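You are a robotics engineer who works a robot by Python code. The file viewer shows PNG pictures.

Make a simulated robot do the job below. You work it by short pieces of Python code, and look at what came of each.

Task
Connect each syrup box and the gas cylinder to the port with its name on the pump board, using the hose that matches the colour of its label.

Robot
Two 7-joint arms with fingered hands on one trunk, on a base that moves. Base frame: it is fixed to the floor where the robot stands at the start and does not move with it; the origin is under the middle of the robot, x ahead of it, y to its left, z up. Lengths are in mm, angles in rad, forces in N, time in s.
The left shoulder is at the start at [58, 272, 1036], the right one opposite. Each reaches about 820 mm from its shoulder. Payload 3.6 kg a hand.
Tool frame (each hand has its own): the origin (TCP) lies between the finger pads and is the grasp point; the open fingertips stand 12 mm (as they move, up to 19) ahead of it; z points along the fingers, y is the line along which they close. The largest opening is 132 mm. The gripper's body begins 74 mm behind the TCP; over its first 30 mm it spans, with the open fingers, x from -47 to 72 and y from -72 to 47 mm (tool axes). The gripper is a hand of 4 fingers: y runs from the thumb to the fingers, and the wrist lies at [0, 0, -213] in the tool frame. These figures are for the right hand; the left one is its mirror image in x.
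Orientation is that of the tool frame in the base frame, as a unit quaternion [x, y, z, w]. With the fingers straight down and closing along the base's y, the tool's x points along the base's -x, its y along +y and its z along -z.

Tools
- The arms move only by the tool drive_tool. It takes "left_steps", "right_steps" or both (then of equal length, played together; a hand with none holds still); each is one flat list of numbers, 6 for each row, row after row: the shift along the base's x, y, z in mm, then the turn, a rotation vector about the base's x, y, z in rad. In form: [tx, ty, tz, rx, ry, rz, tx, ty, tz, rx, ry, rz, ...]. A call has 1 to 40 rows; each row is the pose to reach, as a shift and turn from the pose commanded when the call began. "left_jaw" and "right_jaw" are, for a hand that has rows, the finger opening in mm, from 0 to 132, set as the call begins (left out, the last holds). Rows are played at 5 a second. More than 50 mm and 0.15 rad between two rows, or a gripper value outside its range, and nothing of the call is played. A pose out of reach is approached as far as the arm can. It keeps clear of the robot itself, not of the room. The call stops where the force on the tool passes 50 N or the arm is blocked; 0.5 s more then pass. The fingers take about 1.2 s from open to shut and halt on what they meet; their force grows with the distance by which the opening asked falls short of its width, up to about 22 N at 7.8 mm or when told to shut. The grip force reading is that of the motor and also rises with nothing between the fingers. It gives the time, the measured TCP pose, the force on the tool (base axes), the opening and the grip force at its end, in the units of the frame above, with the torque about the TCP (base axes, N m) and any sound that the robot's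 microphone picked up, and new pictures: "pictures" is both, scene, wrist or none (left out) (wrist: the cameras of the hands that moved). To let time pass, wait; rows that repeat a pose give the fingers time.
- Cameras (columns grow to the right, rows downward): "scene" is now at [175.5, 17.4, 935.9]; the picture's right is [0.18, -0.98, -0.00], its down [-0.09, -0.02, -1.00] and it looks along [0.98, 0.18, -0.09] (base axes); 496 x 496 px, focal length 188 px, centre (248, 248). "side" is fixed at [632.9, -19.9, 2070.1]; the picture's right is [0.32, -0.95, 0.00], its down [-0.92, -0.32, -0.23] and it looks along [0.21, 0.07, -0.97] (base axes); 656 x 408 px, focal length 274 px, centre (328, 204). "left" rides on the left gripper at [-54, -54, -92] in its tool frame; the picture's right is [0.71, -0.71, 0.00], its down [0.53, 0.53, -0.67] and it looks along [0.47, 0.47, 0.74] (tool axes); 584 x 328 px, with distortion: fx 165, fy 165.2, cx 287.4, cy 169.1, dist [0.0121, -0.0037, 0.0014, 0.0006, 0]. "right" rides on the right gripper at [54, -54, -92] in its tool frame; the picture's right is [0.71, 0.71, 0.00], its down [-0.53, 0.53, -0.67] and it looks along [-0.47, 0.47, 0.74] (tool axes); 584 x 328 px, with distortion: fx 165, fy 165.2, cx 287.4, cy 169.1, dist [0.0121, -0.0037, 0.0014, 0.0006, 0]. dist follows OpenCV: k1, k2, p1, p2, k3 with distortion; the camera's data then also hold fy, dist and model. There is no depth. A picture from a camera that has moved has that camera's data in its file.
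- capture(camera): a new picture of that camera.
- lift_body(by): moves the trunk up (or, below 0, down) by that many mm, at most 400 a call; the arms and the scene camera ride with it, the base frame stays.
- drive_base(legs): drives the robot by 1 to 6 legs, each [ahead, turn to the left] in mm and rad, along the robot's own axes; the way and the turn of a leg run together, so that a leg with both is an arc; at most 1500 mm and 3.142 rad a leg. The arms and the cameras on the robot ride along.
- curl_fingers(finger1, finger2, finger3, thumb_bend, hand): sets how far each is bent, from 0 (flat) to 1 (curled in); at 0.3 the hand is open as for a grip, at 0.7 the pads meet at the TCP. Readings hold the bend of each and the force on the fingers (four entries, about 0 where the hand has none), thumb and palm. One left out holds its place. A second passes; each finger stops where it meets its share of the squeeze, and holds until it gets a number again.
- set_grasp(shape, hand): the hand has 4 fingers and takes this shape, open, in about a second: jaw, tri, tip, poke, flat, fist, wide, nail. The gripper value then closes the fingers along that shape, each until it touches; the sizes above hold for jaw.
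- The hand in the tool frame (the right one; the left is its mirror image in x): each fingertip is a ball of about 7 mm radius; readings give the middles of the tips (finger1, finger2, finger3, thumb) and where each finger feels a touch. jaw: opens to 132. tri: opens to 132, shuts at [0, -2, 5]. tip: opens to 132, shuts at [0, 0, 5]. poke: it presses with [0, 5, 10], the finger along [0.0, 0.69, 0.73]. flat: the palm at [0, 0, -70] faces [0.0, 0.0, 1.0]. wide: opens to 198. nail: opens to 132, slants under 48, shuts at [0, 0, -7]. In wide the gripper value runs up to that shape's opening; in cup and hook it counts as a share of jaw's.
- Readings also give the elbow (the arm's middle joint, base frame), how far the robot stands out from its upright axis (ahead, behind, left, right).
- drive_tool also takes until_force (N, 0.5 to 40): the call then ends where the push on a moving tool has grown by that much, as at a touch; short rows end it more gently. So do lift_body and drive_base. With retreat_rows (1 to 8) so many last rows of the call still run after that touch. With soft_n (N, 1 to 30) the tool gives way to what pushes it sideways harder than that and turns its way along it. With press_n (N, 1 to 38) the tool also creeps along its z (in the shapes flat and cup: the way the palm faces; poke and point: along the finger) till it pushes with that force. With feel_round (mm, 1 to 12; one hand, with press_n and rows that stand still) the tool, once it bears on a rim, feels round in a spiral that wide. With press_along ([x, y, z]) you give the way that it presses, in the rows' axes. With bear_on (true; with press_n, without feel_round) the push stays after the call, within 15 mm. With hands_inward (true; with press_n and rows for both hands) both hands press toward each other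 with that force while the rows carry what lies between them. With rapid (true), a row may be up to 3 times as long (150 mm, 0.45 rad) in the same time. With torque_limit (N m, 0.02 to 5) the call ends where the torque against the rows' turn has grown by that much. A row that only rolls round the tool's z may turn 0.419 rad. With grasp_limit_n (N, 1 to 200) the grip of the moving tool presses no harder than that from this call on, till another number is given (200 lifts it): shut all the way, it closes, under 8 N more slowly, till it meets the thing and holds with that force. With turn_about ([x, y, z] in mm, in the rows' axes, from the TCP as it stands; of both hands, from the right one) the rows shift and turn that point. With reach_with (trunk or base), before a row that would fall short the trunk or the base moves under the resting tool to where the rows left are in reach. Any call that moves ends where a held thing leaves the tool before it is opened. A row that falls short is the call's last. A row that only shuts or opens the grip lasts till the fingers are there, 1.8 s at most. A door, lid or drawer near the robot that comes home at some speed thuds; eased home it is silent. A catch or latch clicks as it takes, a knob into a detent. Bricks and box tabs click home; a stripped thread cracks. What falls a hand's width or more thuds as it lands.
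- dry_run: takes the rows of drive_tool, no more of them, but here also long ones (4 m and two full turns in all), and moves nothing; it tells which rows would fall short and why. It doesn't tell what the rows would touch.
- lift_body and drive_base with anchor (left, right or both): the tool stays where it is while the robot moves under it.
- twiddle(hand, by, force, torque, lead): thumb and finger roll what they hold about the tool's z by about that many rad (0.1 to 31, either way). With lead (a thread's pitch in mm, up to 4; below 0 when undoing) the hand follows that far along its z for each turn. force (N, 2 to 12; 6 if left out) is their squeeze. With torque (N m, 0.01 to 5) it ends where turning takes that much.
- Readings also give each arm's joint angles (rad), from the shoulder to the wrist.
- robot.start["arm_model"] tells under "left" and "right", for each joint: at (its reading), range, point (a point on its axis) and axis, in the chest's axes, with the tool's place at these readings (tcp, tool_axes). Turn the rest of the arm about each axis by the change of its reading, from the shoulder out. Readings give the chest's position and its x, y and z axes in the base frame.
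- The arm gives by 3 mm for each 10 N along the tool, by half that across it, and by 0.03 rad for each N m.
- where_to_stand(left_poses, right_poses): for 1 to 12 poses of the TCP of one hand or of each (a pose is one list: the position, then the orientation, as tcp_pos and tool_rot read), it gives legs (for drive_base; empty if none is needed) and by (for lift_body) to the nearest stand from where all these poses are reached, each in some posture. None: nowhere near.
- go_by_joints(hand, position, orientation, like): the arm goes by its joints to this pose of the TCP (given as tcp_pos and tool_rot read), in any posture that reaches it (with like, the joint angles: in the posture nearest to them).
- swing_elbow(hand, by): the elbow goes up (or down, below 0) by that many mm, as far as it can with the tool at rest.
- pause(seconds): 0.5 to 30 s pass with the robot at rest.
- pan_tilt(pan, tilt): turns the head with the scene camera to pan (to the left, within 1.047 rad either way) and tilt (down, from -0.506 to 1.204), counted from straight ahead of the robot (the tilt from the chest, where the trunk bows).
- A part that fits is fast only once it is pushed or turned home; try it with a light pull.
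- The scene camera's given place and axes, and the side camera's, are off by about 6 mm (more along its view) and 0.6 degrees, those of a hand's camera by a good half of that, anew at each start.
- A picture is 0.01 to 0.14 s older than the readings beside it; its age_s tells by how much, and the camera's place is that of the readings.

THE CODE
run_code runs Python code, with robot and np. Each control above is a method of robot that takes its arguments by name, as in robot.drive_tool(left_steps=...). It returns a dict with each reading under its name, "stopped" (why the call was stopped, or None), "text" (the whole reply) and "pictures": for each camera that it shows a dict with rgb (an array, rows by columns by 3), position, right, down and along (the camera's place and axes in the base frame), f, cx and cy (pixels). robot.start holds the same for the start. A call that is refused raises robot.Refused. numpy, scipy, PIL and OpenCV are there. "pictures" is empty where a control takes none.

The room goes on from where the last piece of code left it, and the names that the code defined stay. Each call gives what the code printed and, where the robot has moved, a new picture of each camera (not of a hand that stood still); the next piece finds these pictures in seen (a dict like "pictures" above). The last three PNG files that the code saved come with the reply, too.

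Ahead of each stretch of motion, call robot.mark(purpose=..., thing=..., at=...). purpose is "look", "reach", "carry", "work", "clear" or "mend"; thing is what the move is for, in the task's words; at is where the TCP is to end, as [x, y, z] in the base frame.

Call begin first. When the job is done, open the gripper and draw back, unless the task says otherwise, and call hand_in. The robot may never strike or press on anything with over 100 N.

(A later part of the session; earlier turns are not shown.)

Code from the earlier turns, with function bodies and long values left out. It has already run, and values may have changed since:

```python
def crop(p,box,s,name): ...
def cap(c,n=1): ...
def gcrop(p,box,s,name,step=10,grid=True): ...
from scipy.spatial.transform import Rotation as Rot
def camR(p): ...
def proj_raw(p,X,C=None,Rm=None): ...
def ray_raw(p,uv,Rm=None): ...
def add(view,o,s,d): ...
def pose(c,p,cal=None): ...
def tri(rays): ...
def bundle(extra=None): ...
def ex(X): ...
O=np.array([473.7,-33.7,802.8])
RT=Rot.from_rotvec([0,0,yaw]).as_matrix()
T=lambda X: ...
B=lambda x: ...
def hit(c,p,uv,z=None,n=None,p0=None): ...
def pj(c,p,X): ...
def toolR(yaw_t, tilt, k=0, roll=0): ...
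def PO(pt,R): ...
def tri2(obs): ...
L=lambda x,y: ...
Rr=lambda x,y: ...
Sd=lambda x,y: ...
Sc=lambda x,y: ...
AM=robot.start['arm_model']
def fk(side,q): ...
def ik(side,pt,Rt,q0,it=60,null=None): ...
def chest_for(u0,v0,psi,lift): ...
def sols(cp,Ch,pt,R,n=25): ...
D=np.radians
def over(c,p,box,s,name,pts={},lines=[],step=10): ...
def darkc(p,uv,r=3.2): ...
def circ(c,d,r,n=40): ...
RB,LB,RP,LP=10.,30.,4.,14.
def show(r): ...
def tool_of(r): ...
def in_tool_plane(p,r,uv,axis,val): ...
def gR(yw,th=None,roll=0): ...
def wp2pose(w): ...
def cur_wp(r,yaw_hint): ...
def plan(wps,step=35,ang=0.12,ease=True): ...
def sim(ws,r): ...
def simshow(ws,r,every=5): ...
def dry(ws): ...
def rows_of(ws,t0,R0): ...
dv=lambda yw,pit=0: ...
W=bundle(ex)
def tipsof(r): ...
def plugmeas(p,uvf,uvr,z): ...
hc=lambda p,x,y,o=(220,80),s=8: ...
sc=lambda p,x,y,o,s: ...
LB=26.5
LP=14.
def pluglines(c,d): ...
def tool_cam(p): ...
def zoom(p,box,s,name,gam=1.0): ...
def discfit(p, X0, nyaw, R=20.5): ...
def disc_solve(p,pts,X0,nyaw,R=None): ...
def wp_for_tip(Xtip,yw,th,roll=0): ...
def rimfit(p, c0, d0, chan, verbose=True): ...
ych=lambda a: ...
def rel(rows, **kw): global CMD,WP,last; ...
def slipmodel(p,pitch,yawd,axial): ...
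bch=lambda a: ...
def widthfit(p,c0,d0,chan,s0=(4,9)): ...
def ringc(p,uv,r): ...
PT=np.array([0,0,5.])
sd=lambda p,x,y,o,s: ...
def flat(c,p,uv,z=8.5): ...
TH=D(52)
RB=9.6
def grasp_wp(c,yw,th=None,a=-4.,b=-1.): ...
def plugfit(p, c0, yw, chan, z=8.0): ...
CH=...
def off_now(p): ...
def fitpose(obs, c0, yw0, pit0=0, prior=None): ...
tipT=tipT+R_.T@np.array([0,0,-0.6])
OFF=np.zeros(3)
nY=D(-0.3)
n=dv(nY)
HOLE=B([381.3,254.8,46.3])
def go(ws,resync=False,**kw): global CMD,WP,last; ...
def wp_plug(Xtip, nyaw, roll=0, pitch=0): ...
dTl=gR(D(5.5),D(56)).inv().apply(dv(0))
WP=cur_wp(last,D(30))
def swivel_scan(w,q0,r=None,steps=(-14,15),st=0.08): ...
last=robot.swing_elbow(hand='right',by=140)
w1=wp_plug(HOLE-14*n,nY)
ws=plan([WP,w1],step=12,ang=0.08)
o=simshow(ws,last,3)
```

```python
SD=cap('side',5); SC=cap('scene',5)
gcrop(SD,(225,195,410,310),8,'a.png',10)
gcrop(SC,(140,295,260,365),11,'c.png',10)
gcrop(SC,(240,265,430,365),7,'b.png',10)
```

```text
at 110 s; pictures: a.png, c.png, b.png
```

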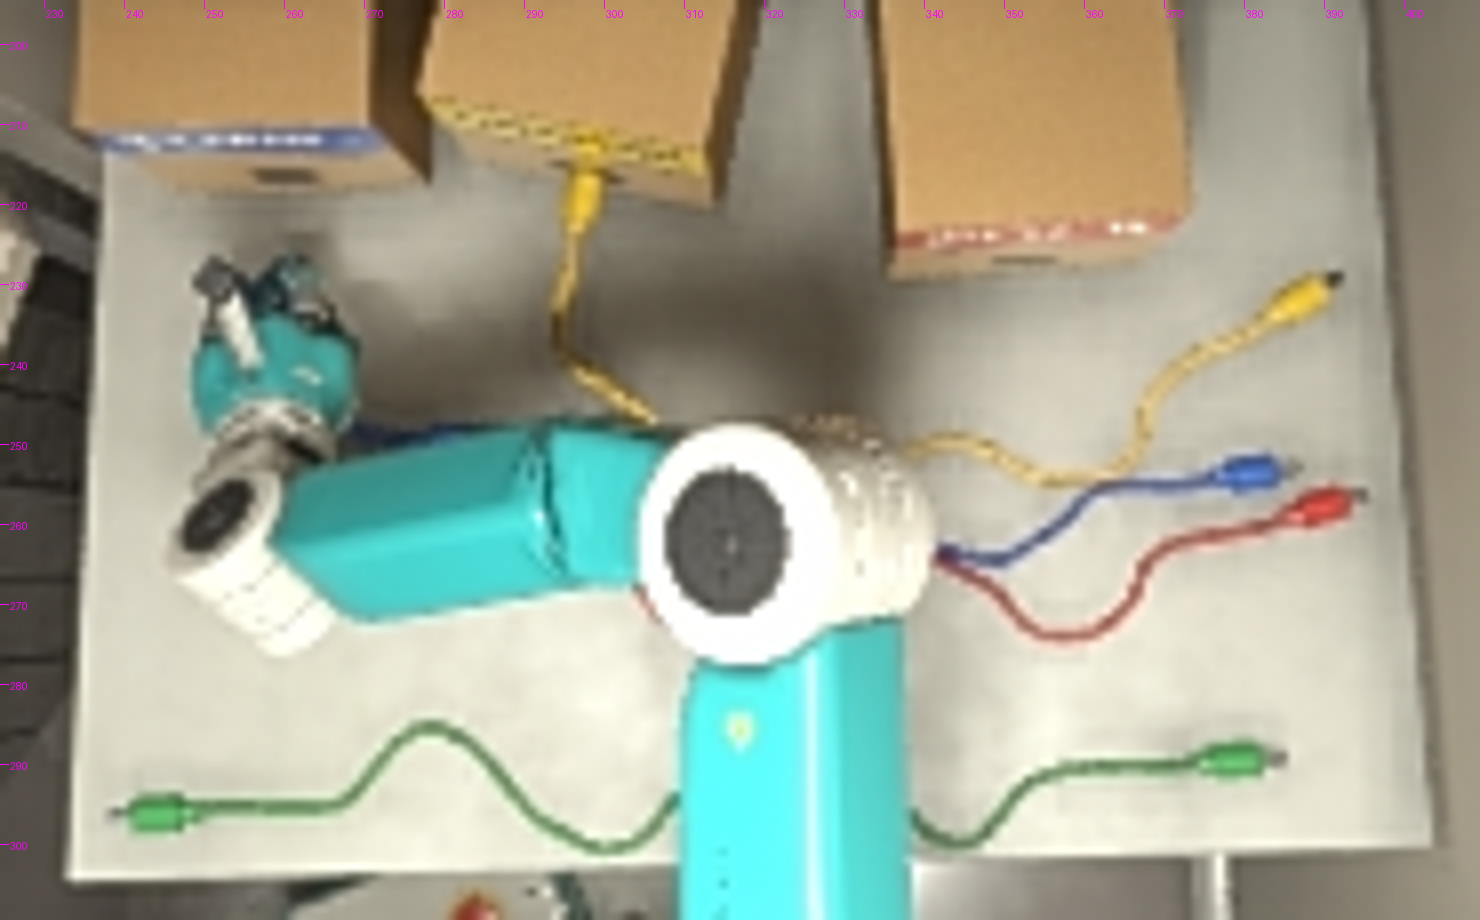

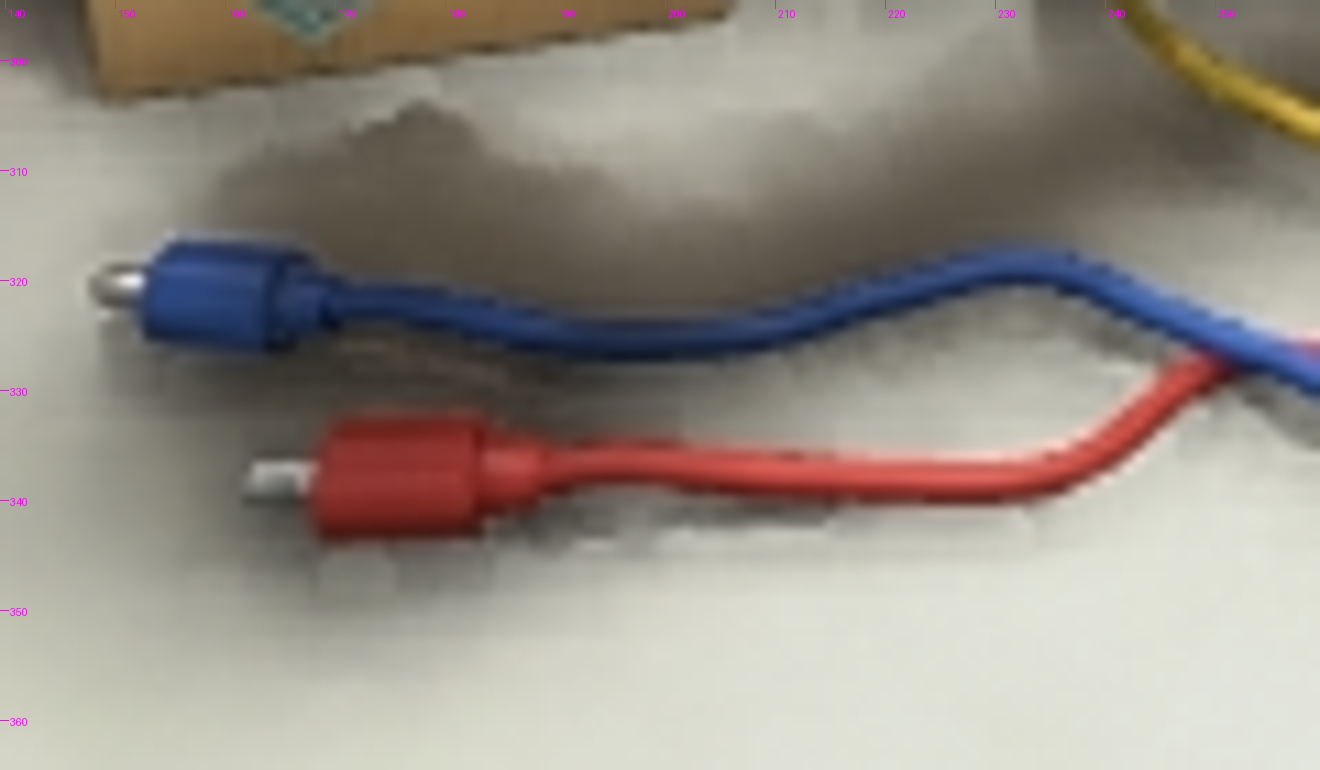

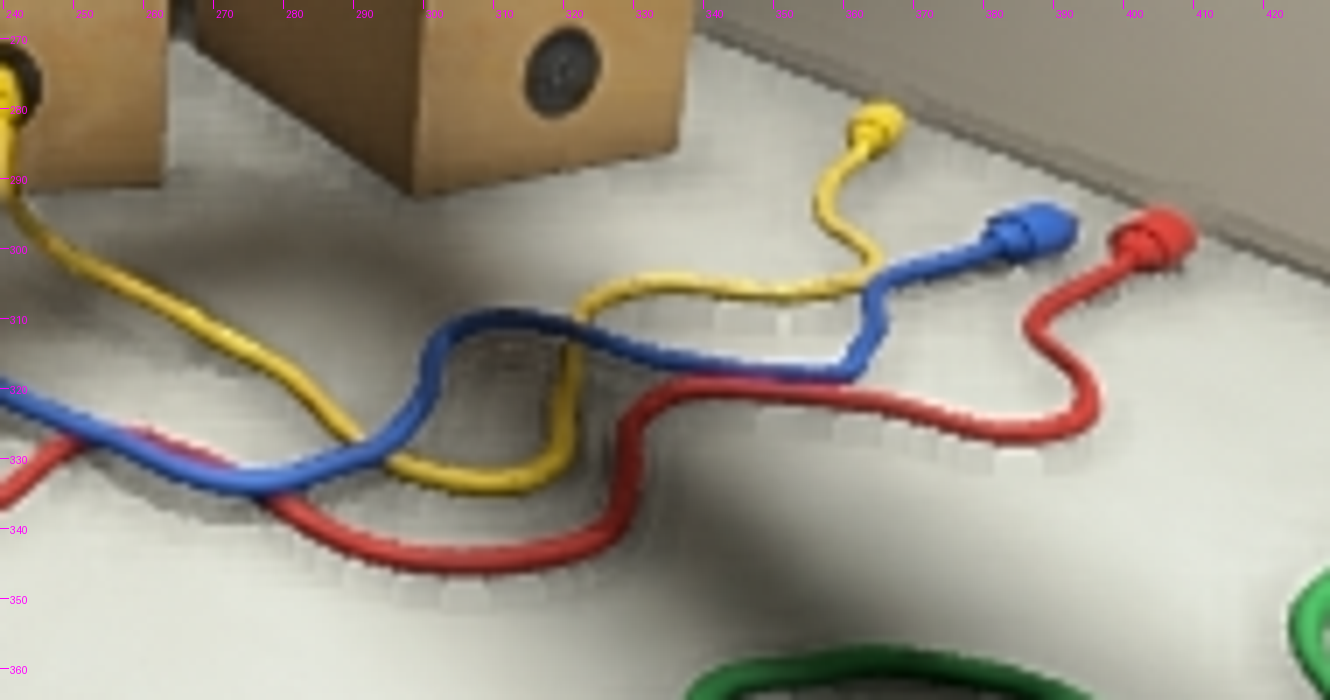

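```python
print(O,RT,W,TH,PT,OFF)
print(AM['right']['range']); print(AM['left']['range'])
SD=cap('side',4); SC=cap('scene',4); HR=cap('right',4)
gcrop(SD,(200,90,500,340),4,'a_side.png',20)
gcrop(SC,(60,120,496,496),3,'a_scene.png',20)
zoom(HR,(0,0,584,328),2,'a_right.png',1)
```

```text
[473.7 -33.7 802.8] [[ 0.94 -0.35  0.  ]
 [ 0.35  0.94  0.  ]
 [ 0.    0.    1.  ]] {'bC': array([834.54, -71.23, 848.87]), 'bC_BL': array([807.78,  -2.05, 801.19]), 'bC_BR': array([ 862.98, -137.84,  800.83]), 'bC_TL': array([803.58,  -2.09, 989.26]), 'bC_TR': array([ 866.04, -138.23,  989.91]), 'bL': array([801.68, 177.56, 848.97]), 'bL_BR': array([812.61, 105.11, 800.82]), 'bL_TL': array([792.75, 251.53, 990.65]), 'bL_TR': array([812.47, 103.33, 989.71]), 'bT': array([742.97, 337.75, 849.03]), 'bT_BL': array([717.67, 407.18, 801.06]), 'bT_BR': array([771.45, 269.61, 800.75]), 'bT_TL': array([716.7 , 407.51, 988.62]), 'bT_TR': array([769.77, 268.42, 989.61]), 'gL': array([393.  , 281.22, 811.66]), 'gR': array([ 614.46, -272.2 ,  812.12]), 'g_BL': array([1025.02,  -89.1 , 1130.8 ]), 'g_BR': array([1048.01, -152.48, 1131.95]), 'g_TL': array([1025.89,  -87.32, 1199.22]), 'g_TR': array([1049.68, -150.51, 1198.29]), 'gas': array([1036.22, -121.03, 1150.9 ]), 'pC': array([ 860.8 ,  246.96, 1061.08]), 'pC_BL': array([ 843.77,  293.19, 1033.98]), 'pC_BR': array([ 877.43,  201.82, 1034.45]), 'pC_TL': array([ 846.32,  292.31, 1131.68]), 'pC_TR': array([ 880.34,  201.23, 1132.18]), 'pG': array([ 903.81,  134.53, 1061.11]), 'pG_BL': array([ 886.04,  180.23, 1034.43]), 'pG_BR': array([ 919.62,   89.37, 1034.63]), 'pG_TL': array([ 889.09,  181.06, 1131.23]), 'pG_TR': array([ 923.03,   89.26, 1132.5 ]), 'pL': array([ 943.07,   21.9 , 1061.03]), 'pL_BL': array([ 928.27,   67.66, 1033.57]), 'pL_BR': array([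 962.25,  -24.07, 1034.08]), 'pL_TL': array([ 931.25,   69.78, 1131.27]), 'pL_TR': array([ 965.42,  -22.57, 1131.91]), 'pT': array([ 817.56,  358.73, 1061.32]), 'pT_BL': array([ 801.71,  404.64, 1034.06]), 'pT_BR': array([ 835.83,  312.76, 1034.31]), 'pT_TL': array([ 803.42,  406.32, 1130.9 ]), 'pT_TR': array([ 838.41,  312.69, 1132.75]), 'rL': array([556.3, 292.3, 811.7]), 'rR': array([ 762.99, -265.15,  812.28]), 'tFL': array([343.44, 316.57, 800.38]), 'tFR': array([ 604.99, -387.43,  800.56]), 'uL': array([590.94, 324.85, 812.09]), 'uR': array([ 801.9 , -232.91,  812.33]), 'yL': array([632.08, 323.69, 812.42]), 'yR': array([ 864.71, -225.74,  812.3 ])} 0.9075712110370514 [0. 0. 5.] [0. 0. 0.]
[[-1.15192, 2.96706], [-0.40143, 2.56563], [-2.56563, 2.56563], [0.03491, 2.51327], [-2.86234, 2.86234], [-2.00713, 2.00713], [-3.00197, 3.00197]]
[[-1.15192, 2.96706], [-0.40143, 2.56563], [-2.56563, 2.56563], [0.03491, 2.51327], [-2.86234, 2.86234], [-2.00713, 2.00713], [-3.00197, 3.00197]]
at 110 s; pictures: a_side.png, a_scene.png, a_right.png
```

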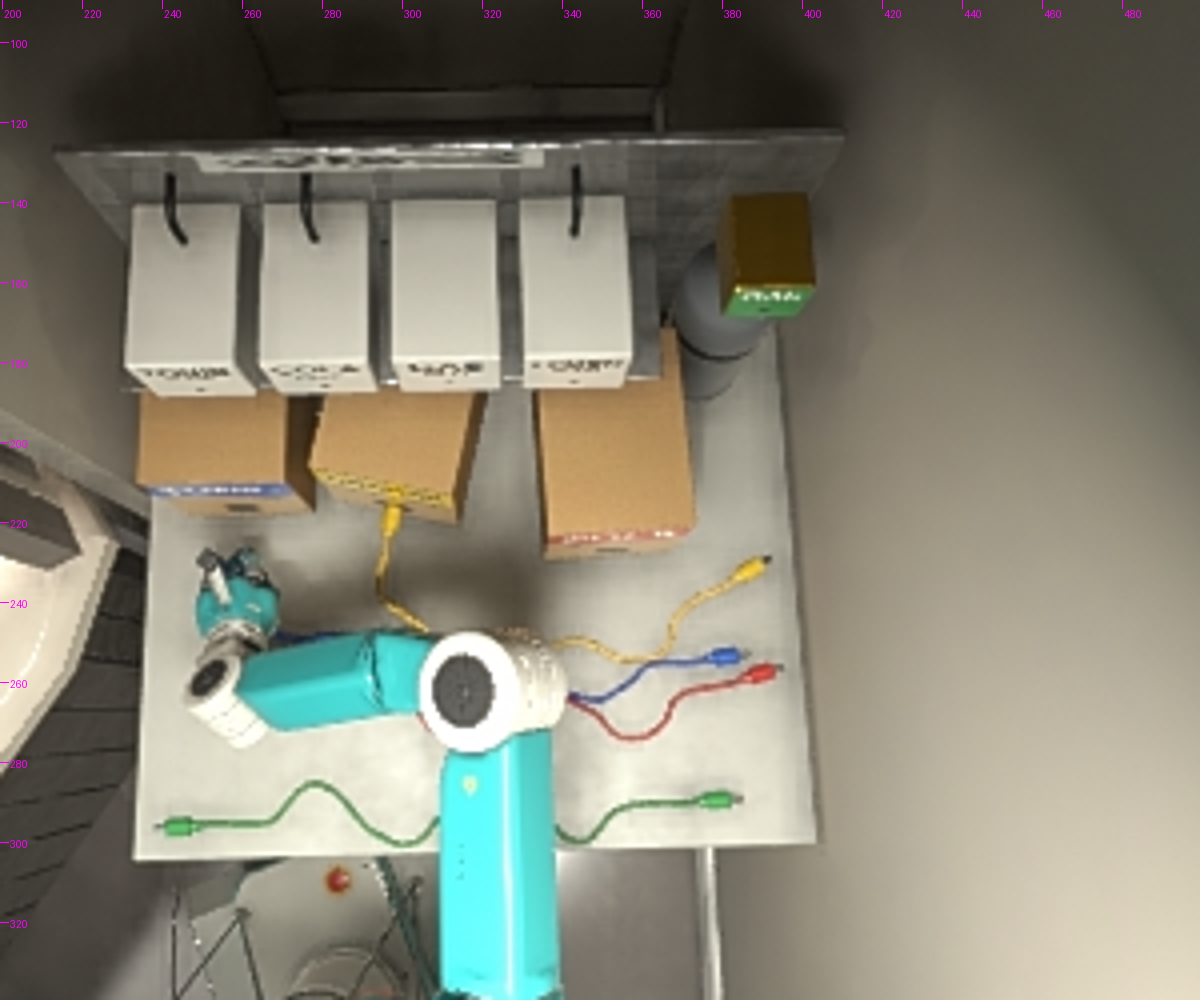

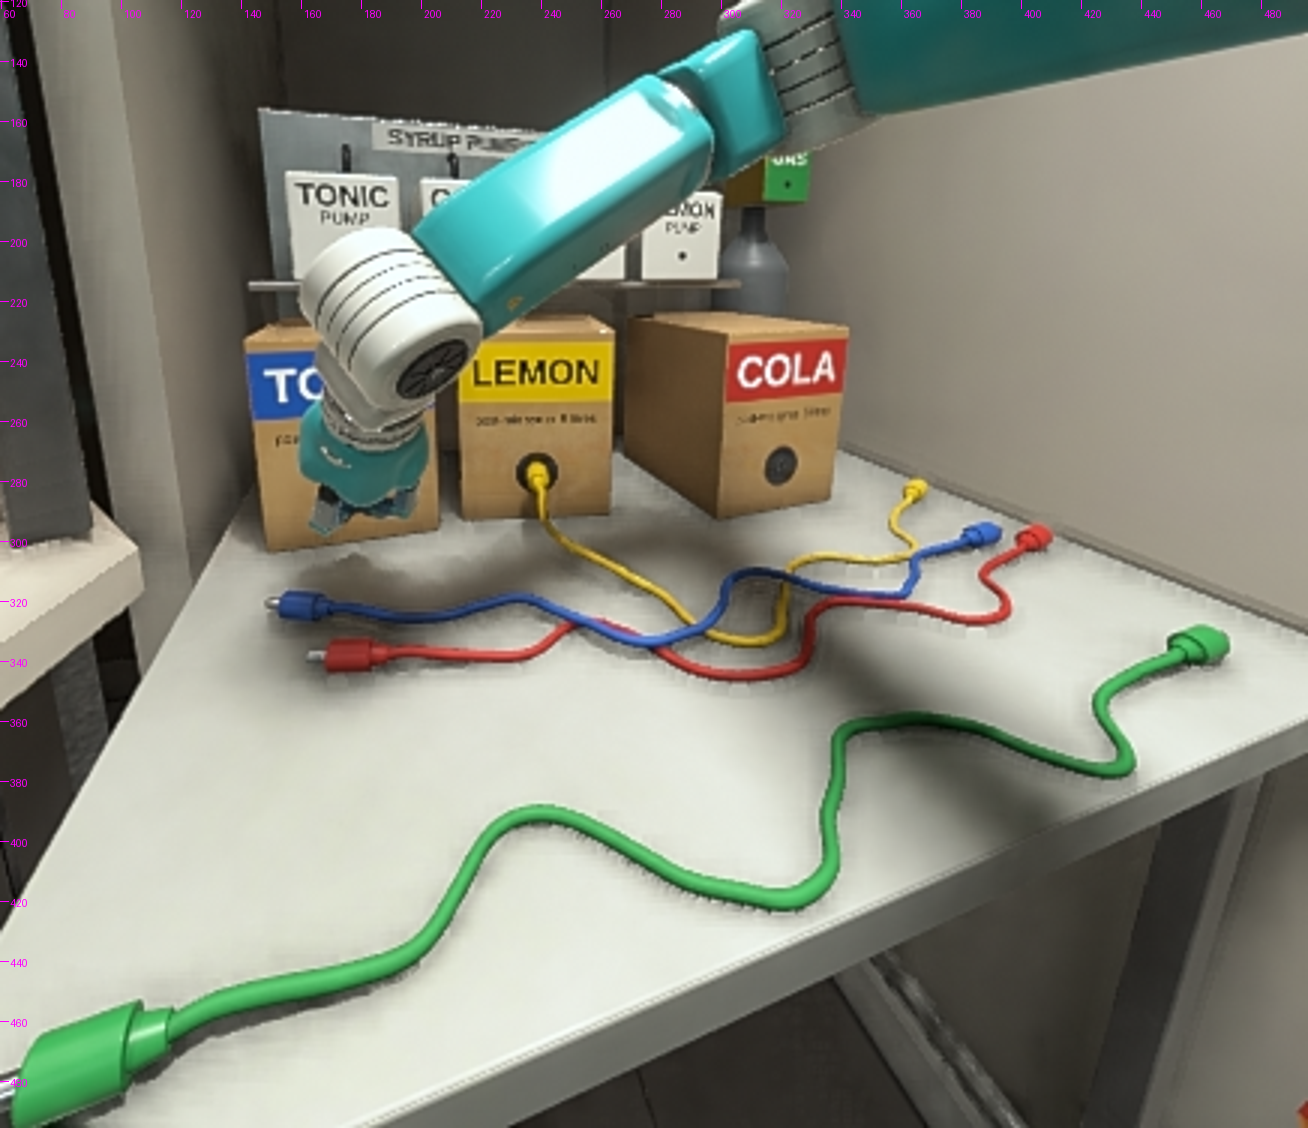

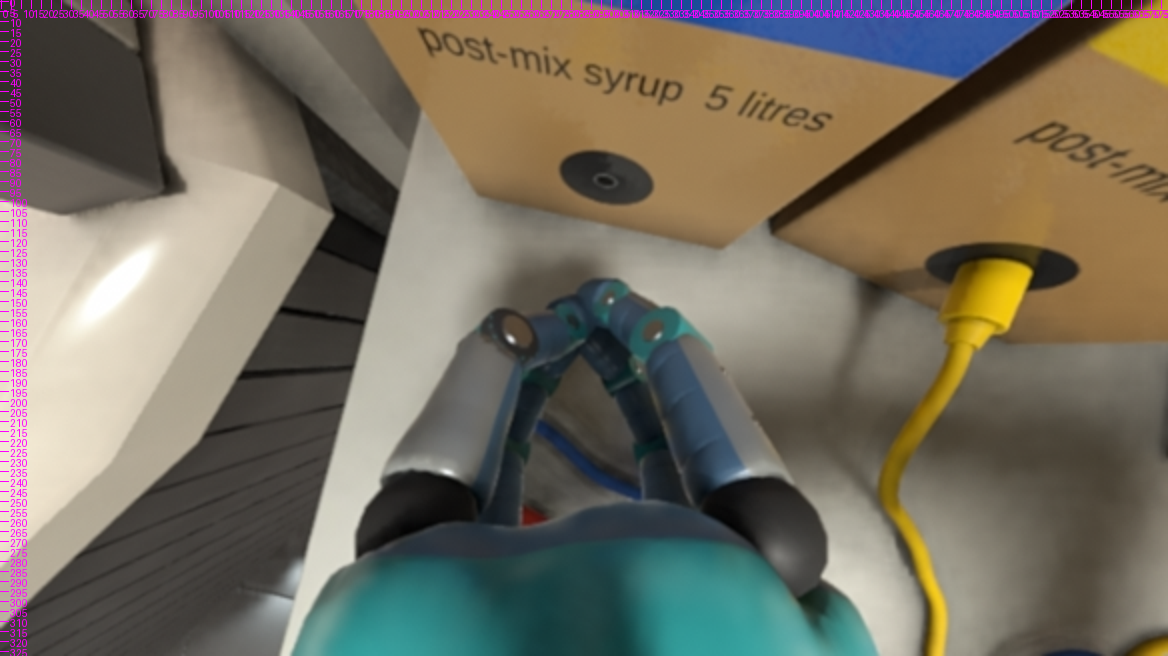

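```python
import time
o=(140,295);s=11
gcrop(SC,(140,295,240,360),11,'a_scene.png',10)
for nm,xy in dict(c=(222,296),tip=(92,286),rel=(330,298),red=(400,478)).items(): print(nm,flat(*sc(SC,*xy,o,s)))
cb=flat(*sc(SC,222,296,o,s),z=8); 
c,d=fitpose([(*sc(SC,222,296,o,s),0,0.5),(*sc(SC,92,286,o,s),27.25,0.5),(*sc(SC,330,298,o,s),-23.25,0.5)],cb,D(72),0,prior=lambda x:[(x[2]-8)/0.2,x[4]/0.03])
over('scene',SC,(140,295,240,360),11,'a_scene.png',{},pluglines(c,d))
print(LB,RB,LP,RP)
g=grasp_wp(T(c),D(72))
print(g)
ws=plan([WP,WP+[-20,5,15,D(10),0,0],np.r_[g[:3]+[-3,-8,35],g[3:]],g])
o_=simshow(ws,last,2)
```

```text
c [272.31 288.69   8.5 ]
tip [283.6  313.31   8.5 ]
rel [265.28 268.67   8.5 ]
red [206.13 253.49   8.5 ]
 centre [274.12 289.22   8.  ] yaw 65.2 pitch -0.8 sd [1.21 0.61 0.2  2.29 1.4 ] res [-0.3 -0.4 -0.2 -0.2  0.5  0.5 -0.  -0.5]
26.5 9.6 14.0 4.0
[275.68 294.02  18.58   1.26   0.91   0.  ]
0 [311. 255.  70.] [ 1.62  0.82 -1.85  1.88 -2.49  1.1   1.12] err0.000 elbow [168. -34. 375.] wrist [163. 213. 223.]
2 [293. 261.  79.] [ 1.63  0.91 -1.87  1.97 -2.56  0.95  1.01] err0.000 elbow [165. -59. 386.] wrist [157. 186. 232.]
4 [285. 266.  77.] [ 1.62  0.98 -1.9   1.99 -2.67  0.74  0.89] err0.000 elbow [161. -81. 387.] wrist [167. 160. 227.]
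6 [279. 271.  73.] [ 1.6   1.03 -1.92  1.96 -2.78  0.5   0.78] err0.000 elbow [157. -98. 384.] wrist [184. 137. 217.]
8 [274. 278.  65.] [ 1.54  1.05 -1.92  1.87 -2.86  0.23  0.66] err0.000 elbow [ 156. -107.  372.] wrist [209. 121. 202.]
10 [275. 292.  27.] [ 1.4   0.97 -1.83  1.74 -2.86  0.15  0.53] err0.000 elbow [161. -98. 330.] wrist [222. 129. 161.]
11 [276. 294.  19.] [ 1.38  0.96 -1.82  1.72 -2.86  0.15  0.51] err0.000 elbow [161. -96. 322.] wrist [223. 131. 153.]
at 110 s; pictures: a_scene.png
```

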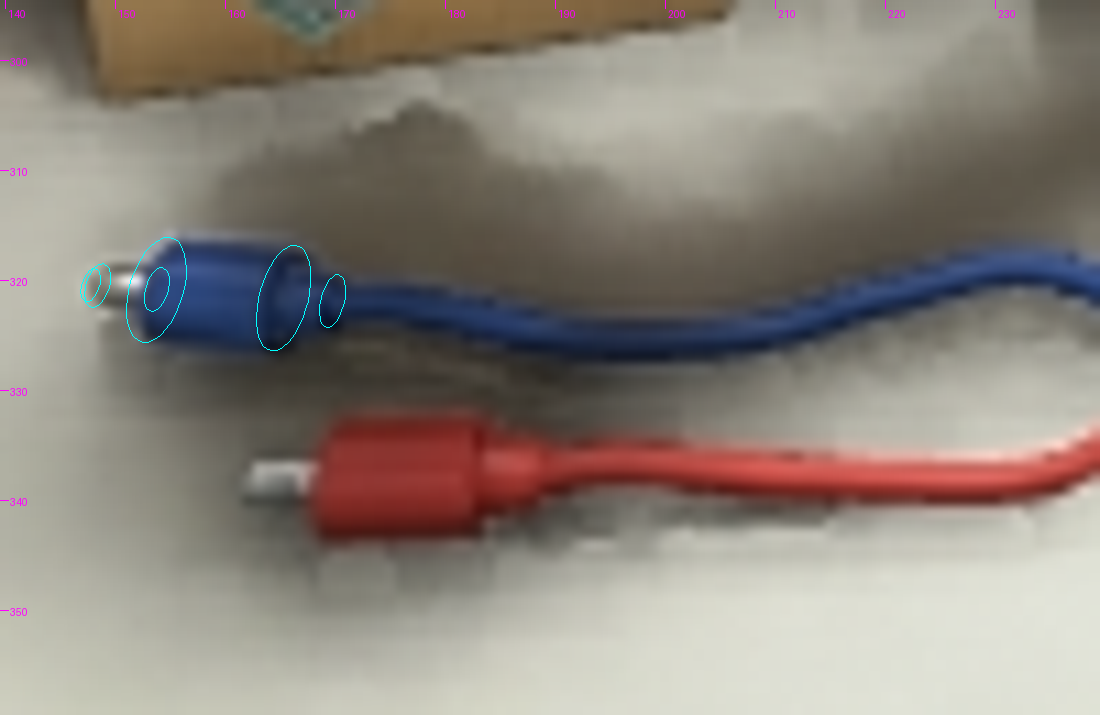

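```python
np.set_printoptions(precision=2,suppress=True,linewidth=200)
lim=np.array(AM['right']['range'])
def portwp(P,yw,th=56,roll=0,back=22): 
    return np.array([P[0]-back*np.cos(D(yw)),P[1]-back*np.sin(D(yw)),P[2]+10,D(yw),D(th),D(roll)])
tests={'bL':grasp_wp([274,289,8],D(65)),'bT':portwp((381,255,46),0),'yR':grasp_wp([303,-322,8],D(-62)),'pL':portwp((460,-112,258),0),'bR':grasp_wp([205,-295,8],D(-87)),'pT':portwp((460,248,258),0),
 'bC':portwp((325,-161,46),4),'rL':grasp_wp([205,253,8],D(85)),'pC':portwp((460,128,258),0),'gR':grasp_wp([49,-272,8],D(-90)),'gas':portwp((497,-278,348),0,roll=0),'gL':grasp_wp([34,323,8],D(90)),'pG':portwp((460,8,258),0)}
q0=np.array(last['right_joint angles'])
for k,w in tests.items():
    print(k)
    sc_=swivel_scan(w,q0,steps=(-16,16),st=0.08)
    for i,q,el in sc_[::3]:
        ok4=(q[:4]>lim[:4,0]).all() and (q[:4]<lim[:4,1]).all() and abs(q[5])<2.0
        if ok4:
            wrap=lambda a:(a+np.pi)%(2*np.pi)-np.pi
            print('   ',q[:4],'A',np.array([wrap(q[4]),q[5],wrap(q[6])]),'B',np.array([wrap(q[4]+np.pi),-q[5],wrap(q[6]+np.pi)]),'elbow',el.round())
```

```text
9.]
bT
    [ 1.87  0.45 -2.34  1.62] A [-2.37  1.05  1.68] B [ 0.77 -1.05 -1.46] elbow [143.  89. 412.]
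    [ 1.63  0.61 -1.97  1.63] A [-2.53  1.26  1.41] B [ 0.61 -1.26 -1.73] elbow [166.  29. 358.]
    [ 1.26  0.67 -1.46  1.64] A [-2.79  1.45  1.05] B [ 0.36 -1.45 -2.1 ] elbow [162. -21. 265.]
    [ 1.    0.59 -1.09  1.63] A [-3.01  1.52  0.75] B [ 0.13 -1.52 -2.39] elbow [135. -31. 191.]
    [ 0.78  0.41 -0.75  1.62] A [3.02 1.52 0.44] B [-0.12 -1.52 -2.7 ] elbow [ 91. -16. 124.]
    [ 0.62  0.16 -0.44  1.61] A [2.77 1.44 0.13] B [-0.37 -1.44 -3.02] elbow [34. 25. 77.]
    [ 0.53 -0.14 -0.14  1.61] A [ 2.53  1.28 -0.17] B [-0.61 -1.28  2.97] elbow [-26.  87.  61.]
yR
    [ 1.41  1.56 -2.24  1.7 ] A [-2.44  1.1   1.66] B [ 0.7  -1.1  -1.49] elbow [  67. -249.  384.]
    [ 0.94  1.62 -1.63  1.71] A [-2.5   1.22  1.5 ] B [ 0.65 -1.22 -1.64] elbow [  41. -275.  353.]
    [ 0.58  1.6  -1.17  1.71] A [-2.54  1.29  1.4 ] B [ 0.6  -1.29 -1.74] elbow [  24. -289.  328.]
    [ 0.26  1.51 -0.71  1.7 ] A [-2.62  1.38  1.26] B [ 0.52 -1.38 -1.88] elbow [   3. -299.  292.]
    [ 0.04  1.31 -0.29  1.68] A [-2.79  1.48  1.03] B [ 0.36 -1.48 -2.11] elbow [ -24. -301.  233.]
    [-0.01  1.02  0.03  1.68] A [-3.03  1.55  0.72] B [ 0.11 -1.55 -2.42] elbow [ -47. -275.  158.]
pL
    [ 2.02  1.75 -2.12  1.82] A [-2.19  0.7   0.42] B [ 0.95 -0.7  -2.72] elbow [  19. -265.  450.]
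    [ 1.5   1.78 -1.52  1.82] A [-2.17  0.78  0.34] B [ 0.97 -0.78 -2.8 ] elbow [  20. -274.  426.]
    [ 1.11  1.76 -1.07  1.82] A [-2.16  0.84  0.29] B [ 0.98 -0.84 -2.85] elbow [  21. -279.  407.]
    [ 0.75  1.69 -0.62  1.8 ] A [-2.17  0.92  0.21] B [ 0.97 -0.92 -2.93] elbow [  24. -283.  378.]
    [ 0.5   1.49 -0.2   1.79] A [-2.25  1.11  0.05] B [ 0.89 -1.11 -3.09] elbow [  34. -282.  319.]
    [0.48 1.17 0.11 1.78] A [-2.42  1.36 -0.2 ] B [ 0.72 -1.36  2.94] elbow [  54. -249.  236.]
bR
    [ 1.66  1.44 -2.56  1.87] A [-2.07  1.3   2.04] B [ 1.07 -1.3  -1.1 ] elbow [  91. -217.  408.]
    [ 1.35  1.57 -2.11  1.88] A [-2.17  1.46  1.94] B [ 0.97 -1.46 -1.2 ] elbow [  65. -252.  379.]
    [ 0.86  1.61 -1.51  1.89] A [-2.25  1.6   1.83] B [ 0.89 -1.6  -1.31] elbow [  40. -277.  346.]
    [ 0.5   1.57 -1.06  1.88] A [-2.33  1.7   1.74] B [ 0.82 -1.7  -1.4 ] elbow [  22. -290.  318.]
    [ 0.19  1.46 -0.62  1.87] A [-2.46  1.83  1.61] B [ 0.68 -1.83 -1.54] elbow [  -2. -300.  275.]
    [ 0.01  1.24 -0.26  1.86] A [-2.71  1.97  1.37] B [ 0.43 -1.97 -1.77] elbow [ -32. -297.  212.]
pT
    [ 2.2   0.66 -2.32  1.46] A [-1.9   0.85  1.05] B [ 1.24 -0.85 -2.09] elbow [109.  39. 524.]
    [ 1.98  0.8  -1.91  1.47] A [-2.1   1.1   0.91] B [ 1.04 -1.1  -2.23] elbow [141.  -3. 475.]
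    [ 1.63  0.82 -1.35  1.47] A [-2.37  1.38  0.68] B [ 0.77 -1.38 -2.46] elbow [166. -27. 391.]
    [ 1.39  0.72 -0.95  1.46] A [-2.62  1.54  0.46] B [ 0.53 -1.54 -2.68] elbow [170. -20. 323.]
    [ 1.21  0.53 -0.59  1.46] A [-2.9   1.64  0.21] B [ 0.24 -1.64 -2.93] elbow [159.   9. 259.]
    [ 1.11  0.29 -0.26  1.45] A [ 3.06  1.66 -0.07] B [-0.08 -1.66  3.07] elbow [133.  57. 211.]
    [1.09 0.03 0.06 1.45] A [ 2.74  1.59 -0.35] B [-0.4  -1.59  2.79] elbow [ 97. 116. 189.]
bC
    [ 1.49  1.84 -2.33  2.11] A [2.78 0.67 1.53] B [-0.36 -0.67 -1.61] elbow [  -6. -294.  409.]
    [ 0.95  1.86 -1.75  2.13] A [2.84 0.66 1.46] B [-0.3  -0.66 -1.68] elbow [ -14. -301.  400.]
    [ 0.54  1.86 -1.31  2.13] A [2.89 0.65 1.41] B [-0.25 -0.65 -1.73] elbow [ -19. -304.  395.]
    [ 0.14  1.85 -0.87  2.11] A [2.94 0.64 1.36] B [-0.2  -0.64 -1.78] elbow [ -25. -309.  388.]
    [-0.24  1.79 -0.44  2.09] A [3.02 0.63 1.24] B [-0.12 -0.63 -1.91] elbow [ -37. -317.  373.]
    [-0.46  1.61 -0.11  2.08] A [-3.09  0.62  0.91] B [ 0.05 -0.62 -2.24] elbow [ -66. -332.  331.]
rL
    [ 1.82  0.79 -2.56  1.88] A [1.78 0.53 2.3 ] B [-1.36 -0.53 -0.84] elbow [161. -22. 419.]
    [ 1.6  1.  -2.2  1.9] A [1.74 0.22 2.13] B [-1.4  -0.22 -1.01] elbow [159. -94. 376.]
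    [ 1.43  1.07 -1.96  1.9 ] A [1.98 0.06 1.79] B [-1.16 -0.06 -1.35] elbow [ 152. -126.  345.]
    [ 1.39  1.09 -1.91  1.9 ] A [2.39 0.03 1.36] B [-0.75 -0.03 -1.78] elbow [ 150. -131.  338.]
    [ 1.38  1.09 -1.89  1.9 ] A [2.81 0.02 0.93] B [-0.33 -0.02 -2.21] elbow [ 149. -134.  335.]
    [ 1.36  1.09 -1.86  1.9 ] A [-2.91  0.02  0.37] B [ 0.23 -0.02 -2.78] elbow [ 149. -136.  333.]
    [ 1.35  1.1  -1.85  1.9 ] A [-2.49  0.03 -0.06] B [ 0.65 -0.03  3.08] elbow [ 148. -138.  330.]
    [ 1.31  1.1  -1.8   1.9 ] A [-2.08  0.05 -0.49] B [ 1.07 -0.05  2.65] elbow [ 146. -142.  324.]
    [ 1.17  1.12 -1.61  1.9 ] A [-1.76  0.16 -0.87] B [ 1.38 -0.16  2.27] elbow [ 137. -157.  299.]
    [ 0.87  1.08 -1.21  1.9 ] A [-1.75  0.4  -1.03] B [ 1.4  -0.4   2.11] elbow [ 113. -178.  240.]
pC
    [ 2.25  1.   -2.39  1.74] A [-2.14  0.81  1.08] B [ 1.   -0.81 -2.07] elbow [102. -69. 535.]
    [ 1.98  1.15 -1.97  1.75] A [-2.22  1.03  0.89] B [ 0.93 -1.03 -2.26] elbow [ 123. -111.  482.]
    [ 1.57  1.18 -1.38  1.75] A [-2.34  1.27  0.66] B [ 0.8  -1.27 -2.48] elbow [ 141. -137.  404.]
    [ 1.28  1.09 -0.95  1.74] A [-2.48  1.44  0.47] B [ 0.66 -1.44 -2.67] elbow [ 149. -135.  339.]
    [ 1.07  0.89 -0.57  1.73] A [-2.68  1.59  0.23] B [ 0.46 -1.59 -2.91] elbow [ 149. -111.  267.]
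    [ 0.95  0.63 -0.24  1.72] A [-2.94  1.69 -0.06] B [ 0.2  -1.69  3.08] elbow [139. -60. 204.]
    [0.92 0.33 0.04 1.72] A [ 3.05  1.71 -0.38] B [-0.09 -1.71  2.76] elbow [118.  11. 165.]
gR
    [ 1.17  1.71 -2.13  2.38] A [-2.33  1.64  2.34] B [ 0.81 -1.64 -0.8 ] elbow [  24. -283.  380.]
    [ 0.65  1.74 -1.54  2.39] A [-2.34  1.72  2.27] B [ 0.81 -1.72 -0.88] elbow [   2. -300.  362.]
    [ 0.26  1.72 -1.09  2.39] A [-2.34  1.78  2.21] B [ 0.8  -1.78 -0.93] elbow [ -14. -310.  348.]
    [-0.11  1.64 -0.65  2.37] A [-2.39  1.87  2.11] B [ 0.76 -1.87 -1.03] elbow [ -38. -322.  324.]
gas
    [ 2.43  1.75 -2.53  1.19] A [-1.22  0.59 -0.7 ] B [ 1.92 -0.59  2.44] elbow [   5. -265.  469.]
    [ 2.08  1.8  -2.08  1.21] A [-1.35  0.67 -0.66] B [ 1.79 -0.67  2.48] elbow [   6. -273.  450.]
    [ 1.57  1.82 -1.48  1.21] A [-1.43  0.74 -0.64] B [ 1.71 -0.74  2.5 ] elbow [   9. -278.  433.]
    [ 1.18  1.8  -1.02  1.2 ] A [-1.48  0.79 -0.63] B [ 1.66 -0.79  2.51] elbow [  11. -281.  420.]
    [ 0.84  1.74 -0.56  1.19] A [-1.59  0.88 -0.63] B [ 1.55 -0.88  2.51] elbow [  17. -284.  399.]
    [ 0.64  1.59 -0.11  1.17] A [-1.81  1.05 -0.66] B [ 1.33 -1.05  2.48] elbow [  32. -282.  359.]
    [0.67 1.35 0.24 1.17] A [-2.14  1.28 -0.77] B [ 1.   -1.28  2.38] elbow [  62. -259.  309.]
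gL
    [ 1.96  0.32 -2.55  2.23] A [2.49 0.91 1.85] B [-0.65 -0.91 -1.3 ] elbow [123. 124. 426.]
    [ 1.76  0.57 -2.33  2.24] A [2.63 0.72 1.45] B [-0.52 -0.72 -1.69] elbow [160.  46. 389.]
    [ 1.55  0.73 -2.1   2.25] A [2.85 0.61 1.04] B [-0.29 -0.61 -2.1 ] elbow [170. -15. 342.]
    [ 1.27  0.83 -1.79  2.25] A [-3.07  0.58  0.48] B [ 0.07 -0.58 -2.66] elbow [161. -72. 278.]
    [ 1.03  0.85 -1.53  2.26] A [-2.81  0.63  0.07] B [ 0.33 -0.63 -3.07] elbow [ 139. -103.  225.]
    [ 0.76  0.81 -1.24  2.25] A [-2.6   0.74 -0.31] B [ 0.54 -0.74  2.84] elbow [ 102. -125.  165.]
    [ 0.49  0.67 -0.95  2.24] A [-2.47  0.92 -0.66] B [ 0.67 -0.92  2.48] elbow [  44. -128.  100.]
    [ 0.24  0.43 -0.68  2.23] A [-2.44  1.16 -0.99] B [ 0.7  -1.16  2.15] elbow [ -36. -102.   42.]
pG
    [ 2.3   1.35 -2.49  1.85] A [-2.27  0.73  0.92] B [ 0.87 -0.73 -2.22] elbow [  70. -171.  519.]
    [ 2.    1.47 -2.05  1.86] A [-2.27  0.89  0.73] B [ 0.87 -0.89 -2.41] elbow [  76. -202.  472.]
    [ 1.54  1.51 -1.45  1.87] A [-2.29  1.05  0.57] B [ 0.85 -1.05 -2.58] elbow [  84. -222.  418.]
    [ 1.2   1.46 -0.99  1.86] A [-2.33  1.18  0.44] B [ 0.81 -1.18 -2.7 ] elbow [  90. -228.  372.]
    [ 0.91  1.3  -0.56  1.84] A [-2.42  1.34  0.26] B [ 0.72 -1.34 -2.88] elbow [  98. -221.  311.]
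    [ 0.76  1.03 -0.2   1.84] A [-2.6   1.52  0.01] B [ 0.54 -1.52 -3.13] elbow [ 107. -186.  237.]
    [0.74 0.72 0.08 1.83] A [-2.84  1.66 -0.3 ] B [ 0.3  -1.66  2.84] elbow [ 110. -120.  176.]
at 110 s; pictures: none, as the robot has not moved
```

```python
g=grasp_wp([274,289,8],D(65))
hov=g+np.array([-5,-11,28,0,0,0])
ws=plan([WP,WP+[-22,6,4,D(18),D(3),0],hov])
o_=simshow(ws,last,2)
robot.mark(purpose='mend',thing='blue hose plug (dropped) for the TONIC box',at=[float(x) for x in wp2pose(g)[0]])
r=go(ws,right_jaw=40,grasp_limit_n=12)
HR=cap('right',4)
c,yw=plugfit(HR,[274,289],D(65),CH['b'])
over('right',HR,(220,80,370,240),7,'a_right.png',{},pluglines(B(c),dv(yw)))
print(off_now(HR))
```

```text
0 [314. 254.  66.] [ 1.6   0.82 -1.85  1.87 -2.51  1.1   1.13] err0.000 elbow [169. -34. 371.] wrist [164. 212. 218.]
2 [298. 258.  68.] [ 1.6   0.9  -1.88  1.96 -2.66  0.96  1.07] err0.000 elbow [166. -59. 375.] wrist [156. 182. 215.]
4 [287. 264.  67.] [ 1.58  0.97 -1.9   1.99 -2.8   0.78  0.98] err0.000 elbow [163. -81. 374.] wrist [161. 156. 208.]
6 [277. 273.  59.] [ 1.46  1.02 -1.81  1.96 -2.86  0.57  0.78] err0.000 elbow [ 158. -106.  351.] wrist [176. 137. 196.]
8 [272. 281.  48.] [ 1.41  1.03 -1.79  1.88 -2.86  0.36  0.62] err0.000 elbow [ 157. -113.  339.] wrist [195. 128. 183.]
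9 [271. 283.  47.] [ 1.41  1.03 -1.79  1.87 -2.86  0.33  0.6 ] err0.000 elbow [ 157. -112.  339.] wrist [199. 127. 181.]
stopped None | t 112.7
 tcp(T) [269.89 279.09  49.6 ] F(T) [ 0.61 -0.65  0.3 ] tq(T) [0.01 0.02 0.  ] elbow(T) [ 156. -116.  339.]
 q [ 1.39  1.03 -1.76  1.87 -2.83  0.34  0.55] w 40.6 gf 0.0 jaw bend [0.58, 0.58, 0.58, 0.57] ff [0.1, 0.1, 0.0, 0.1, 0.0, 0.1]
 tips [[26.6, -0.1, 5.8], [0.5, 26.1, 5.0], [-27.6, -0.1, 5.4], [0.4, -27.1, 4.2]]
 >> right joints allow a turn about the tool's z of: [4.363, -3.491]
 pinch [271.55 282.66  46.51] ypr deg [65.05 51.84  0.02]
 plug [269.79 287.21   8.  ] yaw 63.0 widths [18.8 18.6 19.  18.7 18.8]
[ 1.7   0.88 -0.21]
at 113 s; pictures: scene, right, side, a_right.png
```

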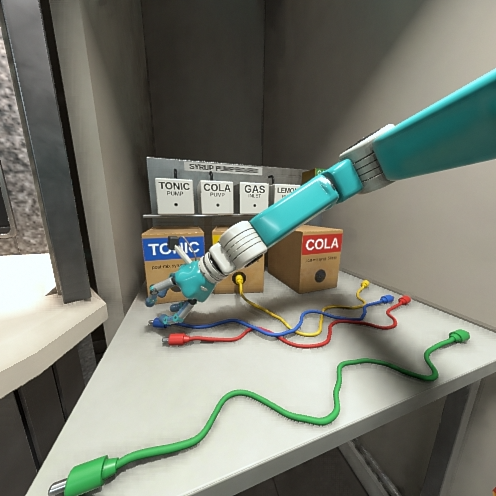

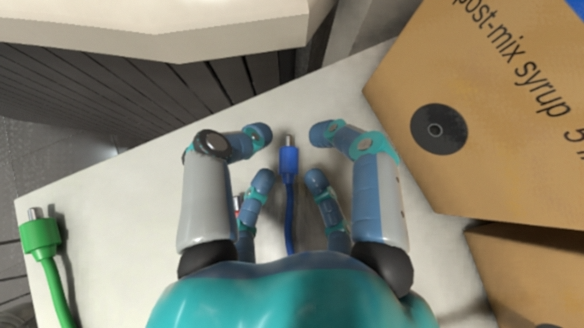

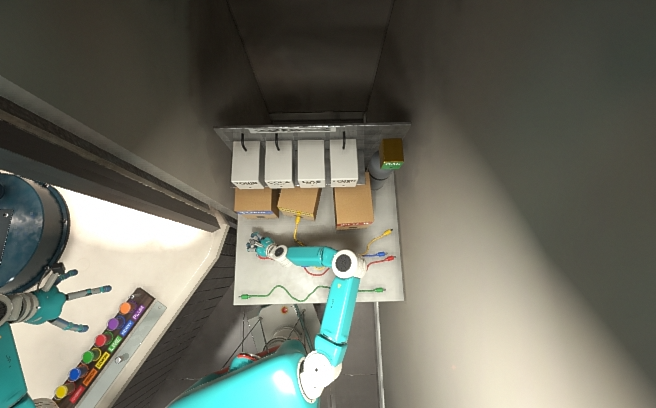

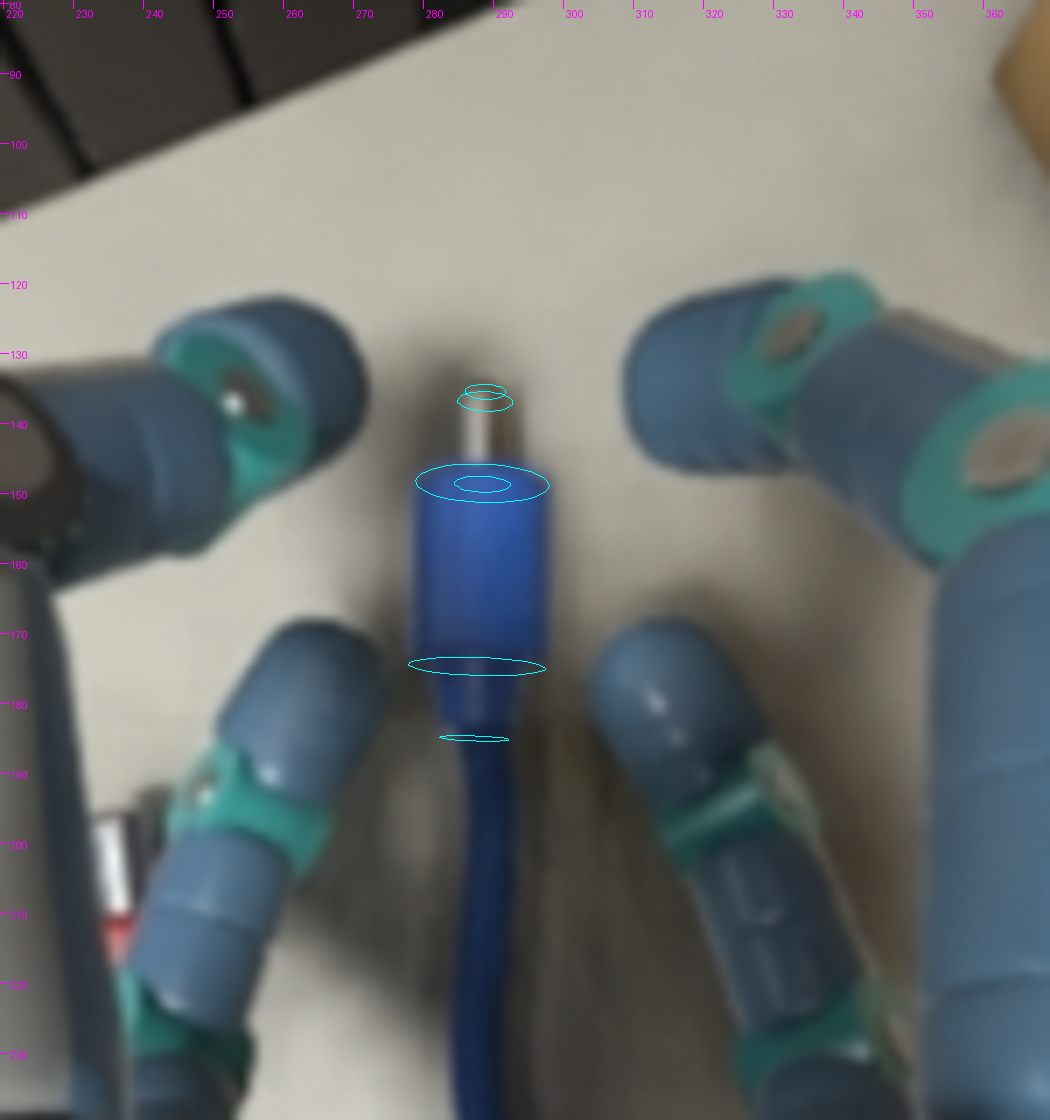

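```python
cc=c+off_now(HR)*np.array([1,1,0])
g=grasp_wp(cc,yw,D(51),a=-8,b=-3.5); print(g)
mid=g+np.array([0,0,13,0,0,0])
ws=plan([WP,mid],step=12)
r=go(list(ws))
r=go([g+np.array([0,0,z,0,0,0]) for z in (9,6,4,3,2,1,0)],until_force=2.5)
print({k:T(v) for k,v in tipsof(r).items()})
HR=cap('right',4)
c2,yw2=plugfit(HR,c[:2],yw,CH['b'])
t_,Rt_=tool_cam(HR)
tp=np.array([T(t_+Rt_@np.array(x)) for x in r['right_fingertips']]); dd=np.array([np.cos(yw2),np.sin(yw2),0]); ll=np.array([-dd[1],dd[0],0])
print('tips rel plug',np.c_[(tp-c2)@dd,(tp-c2)@ll,tp[:,2]])
over('right',HR,(220,80,370,240),7,'a_right.png',{},pluglines(B(c2),dv(yw2)))
```

```text
[272.06 289.21  15.92   1.1    0.89   0.  ]
stopped None | t 113.7
 tcp(T) [269.48 286.29  33.8 ] F(T) [ 0.26  0.12 -0.1 ] tq(T) [-0.02 -0.02 -0.03] elbow(T) [ 158. -107.  321.]
 q [ 1.34  0.98 -1.73  1.84 -2.81  0.39  0.53] w 40.6 gf 0.1 jaw bend [0.58, 0.58, 0.58, 0.57] ff [0.1, 0.0, 0.0, 0.0, 0.0, 0.0]
 tips [[26.6, -0.1, 5.8], [0.5, 26.1, 5.0], [-27.6, -0.1, 5.4], [0.4, -27.1, 4.2]]
 >> right joints allow a turn about the tool's z of: [4.363, -3.491]
 pinch [271.23 289.76  30.65] ypr deg [63.14 51.02 -0.01]
stopped stopped in row 4 (right hand): the force on the tool changed by as much as was asked; the commanded pose now lies on the row's line, as far along as the tool got | t 115.1
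 tcp(T) [269.87 286.78  26.5 ] F(T) [-0.11  0.57  1.6 ] tq(T) [-0.01  0.    0.  ] elbow(T) [ 157. -109.  304.]
 q [ 1.26  0.98 -1.64  1.82 -2.74  0.4   0.4 ] w 40.6 gf 0.1 jaw bend [0.58, 0.58, 0.58, 0.57] ff [0.0, 0.0, 0.8, 0.0, 0.1, 0.0]
 tips [[26.6, -0.1, 5.8], [0.5, 26.1, 5.0], [-25.8, -0.4, 4.9], [0.4, -27.1, 4.2]]
 >> right_touch: [-, -, [-56.5, 1.1, -30.6], -]
 >> right joints allow a turn about the tool's z of: [4.363, -3.491]
 >> stopped in row 4 (right hand): the force on the tool changed by as much as was asked; the commanded pose now lies on the row's line, as far along as the tool got
 pinch [271.62 290.25  23.35] ypr deg [63.18 50.97  0.09]
{'0': array([294.01, 292.95,  37.49]), '1': array([283.25, 271.6 ,   9.26]), '2': array([249.93, 288.45,   9.49]), '3': array([260.04, 309.13,  38.99])}
 plug [269.51 287.95   8.  ] yaw 64.8 widths [18.6 18.7 18.9 19.1 19.1]
tips rel plug [[ 14.12 -20.16  37.54]
 [ -9.75 -19.62   9.28]
 [ -8.71  17.7    9.39]
 [ 14.27  17.47  38.92]]
at 115 s; pictures: scene, right, side, a_right.png
```

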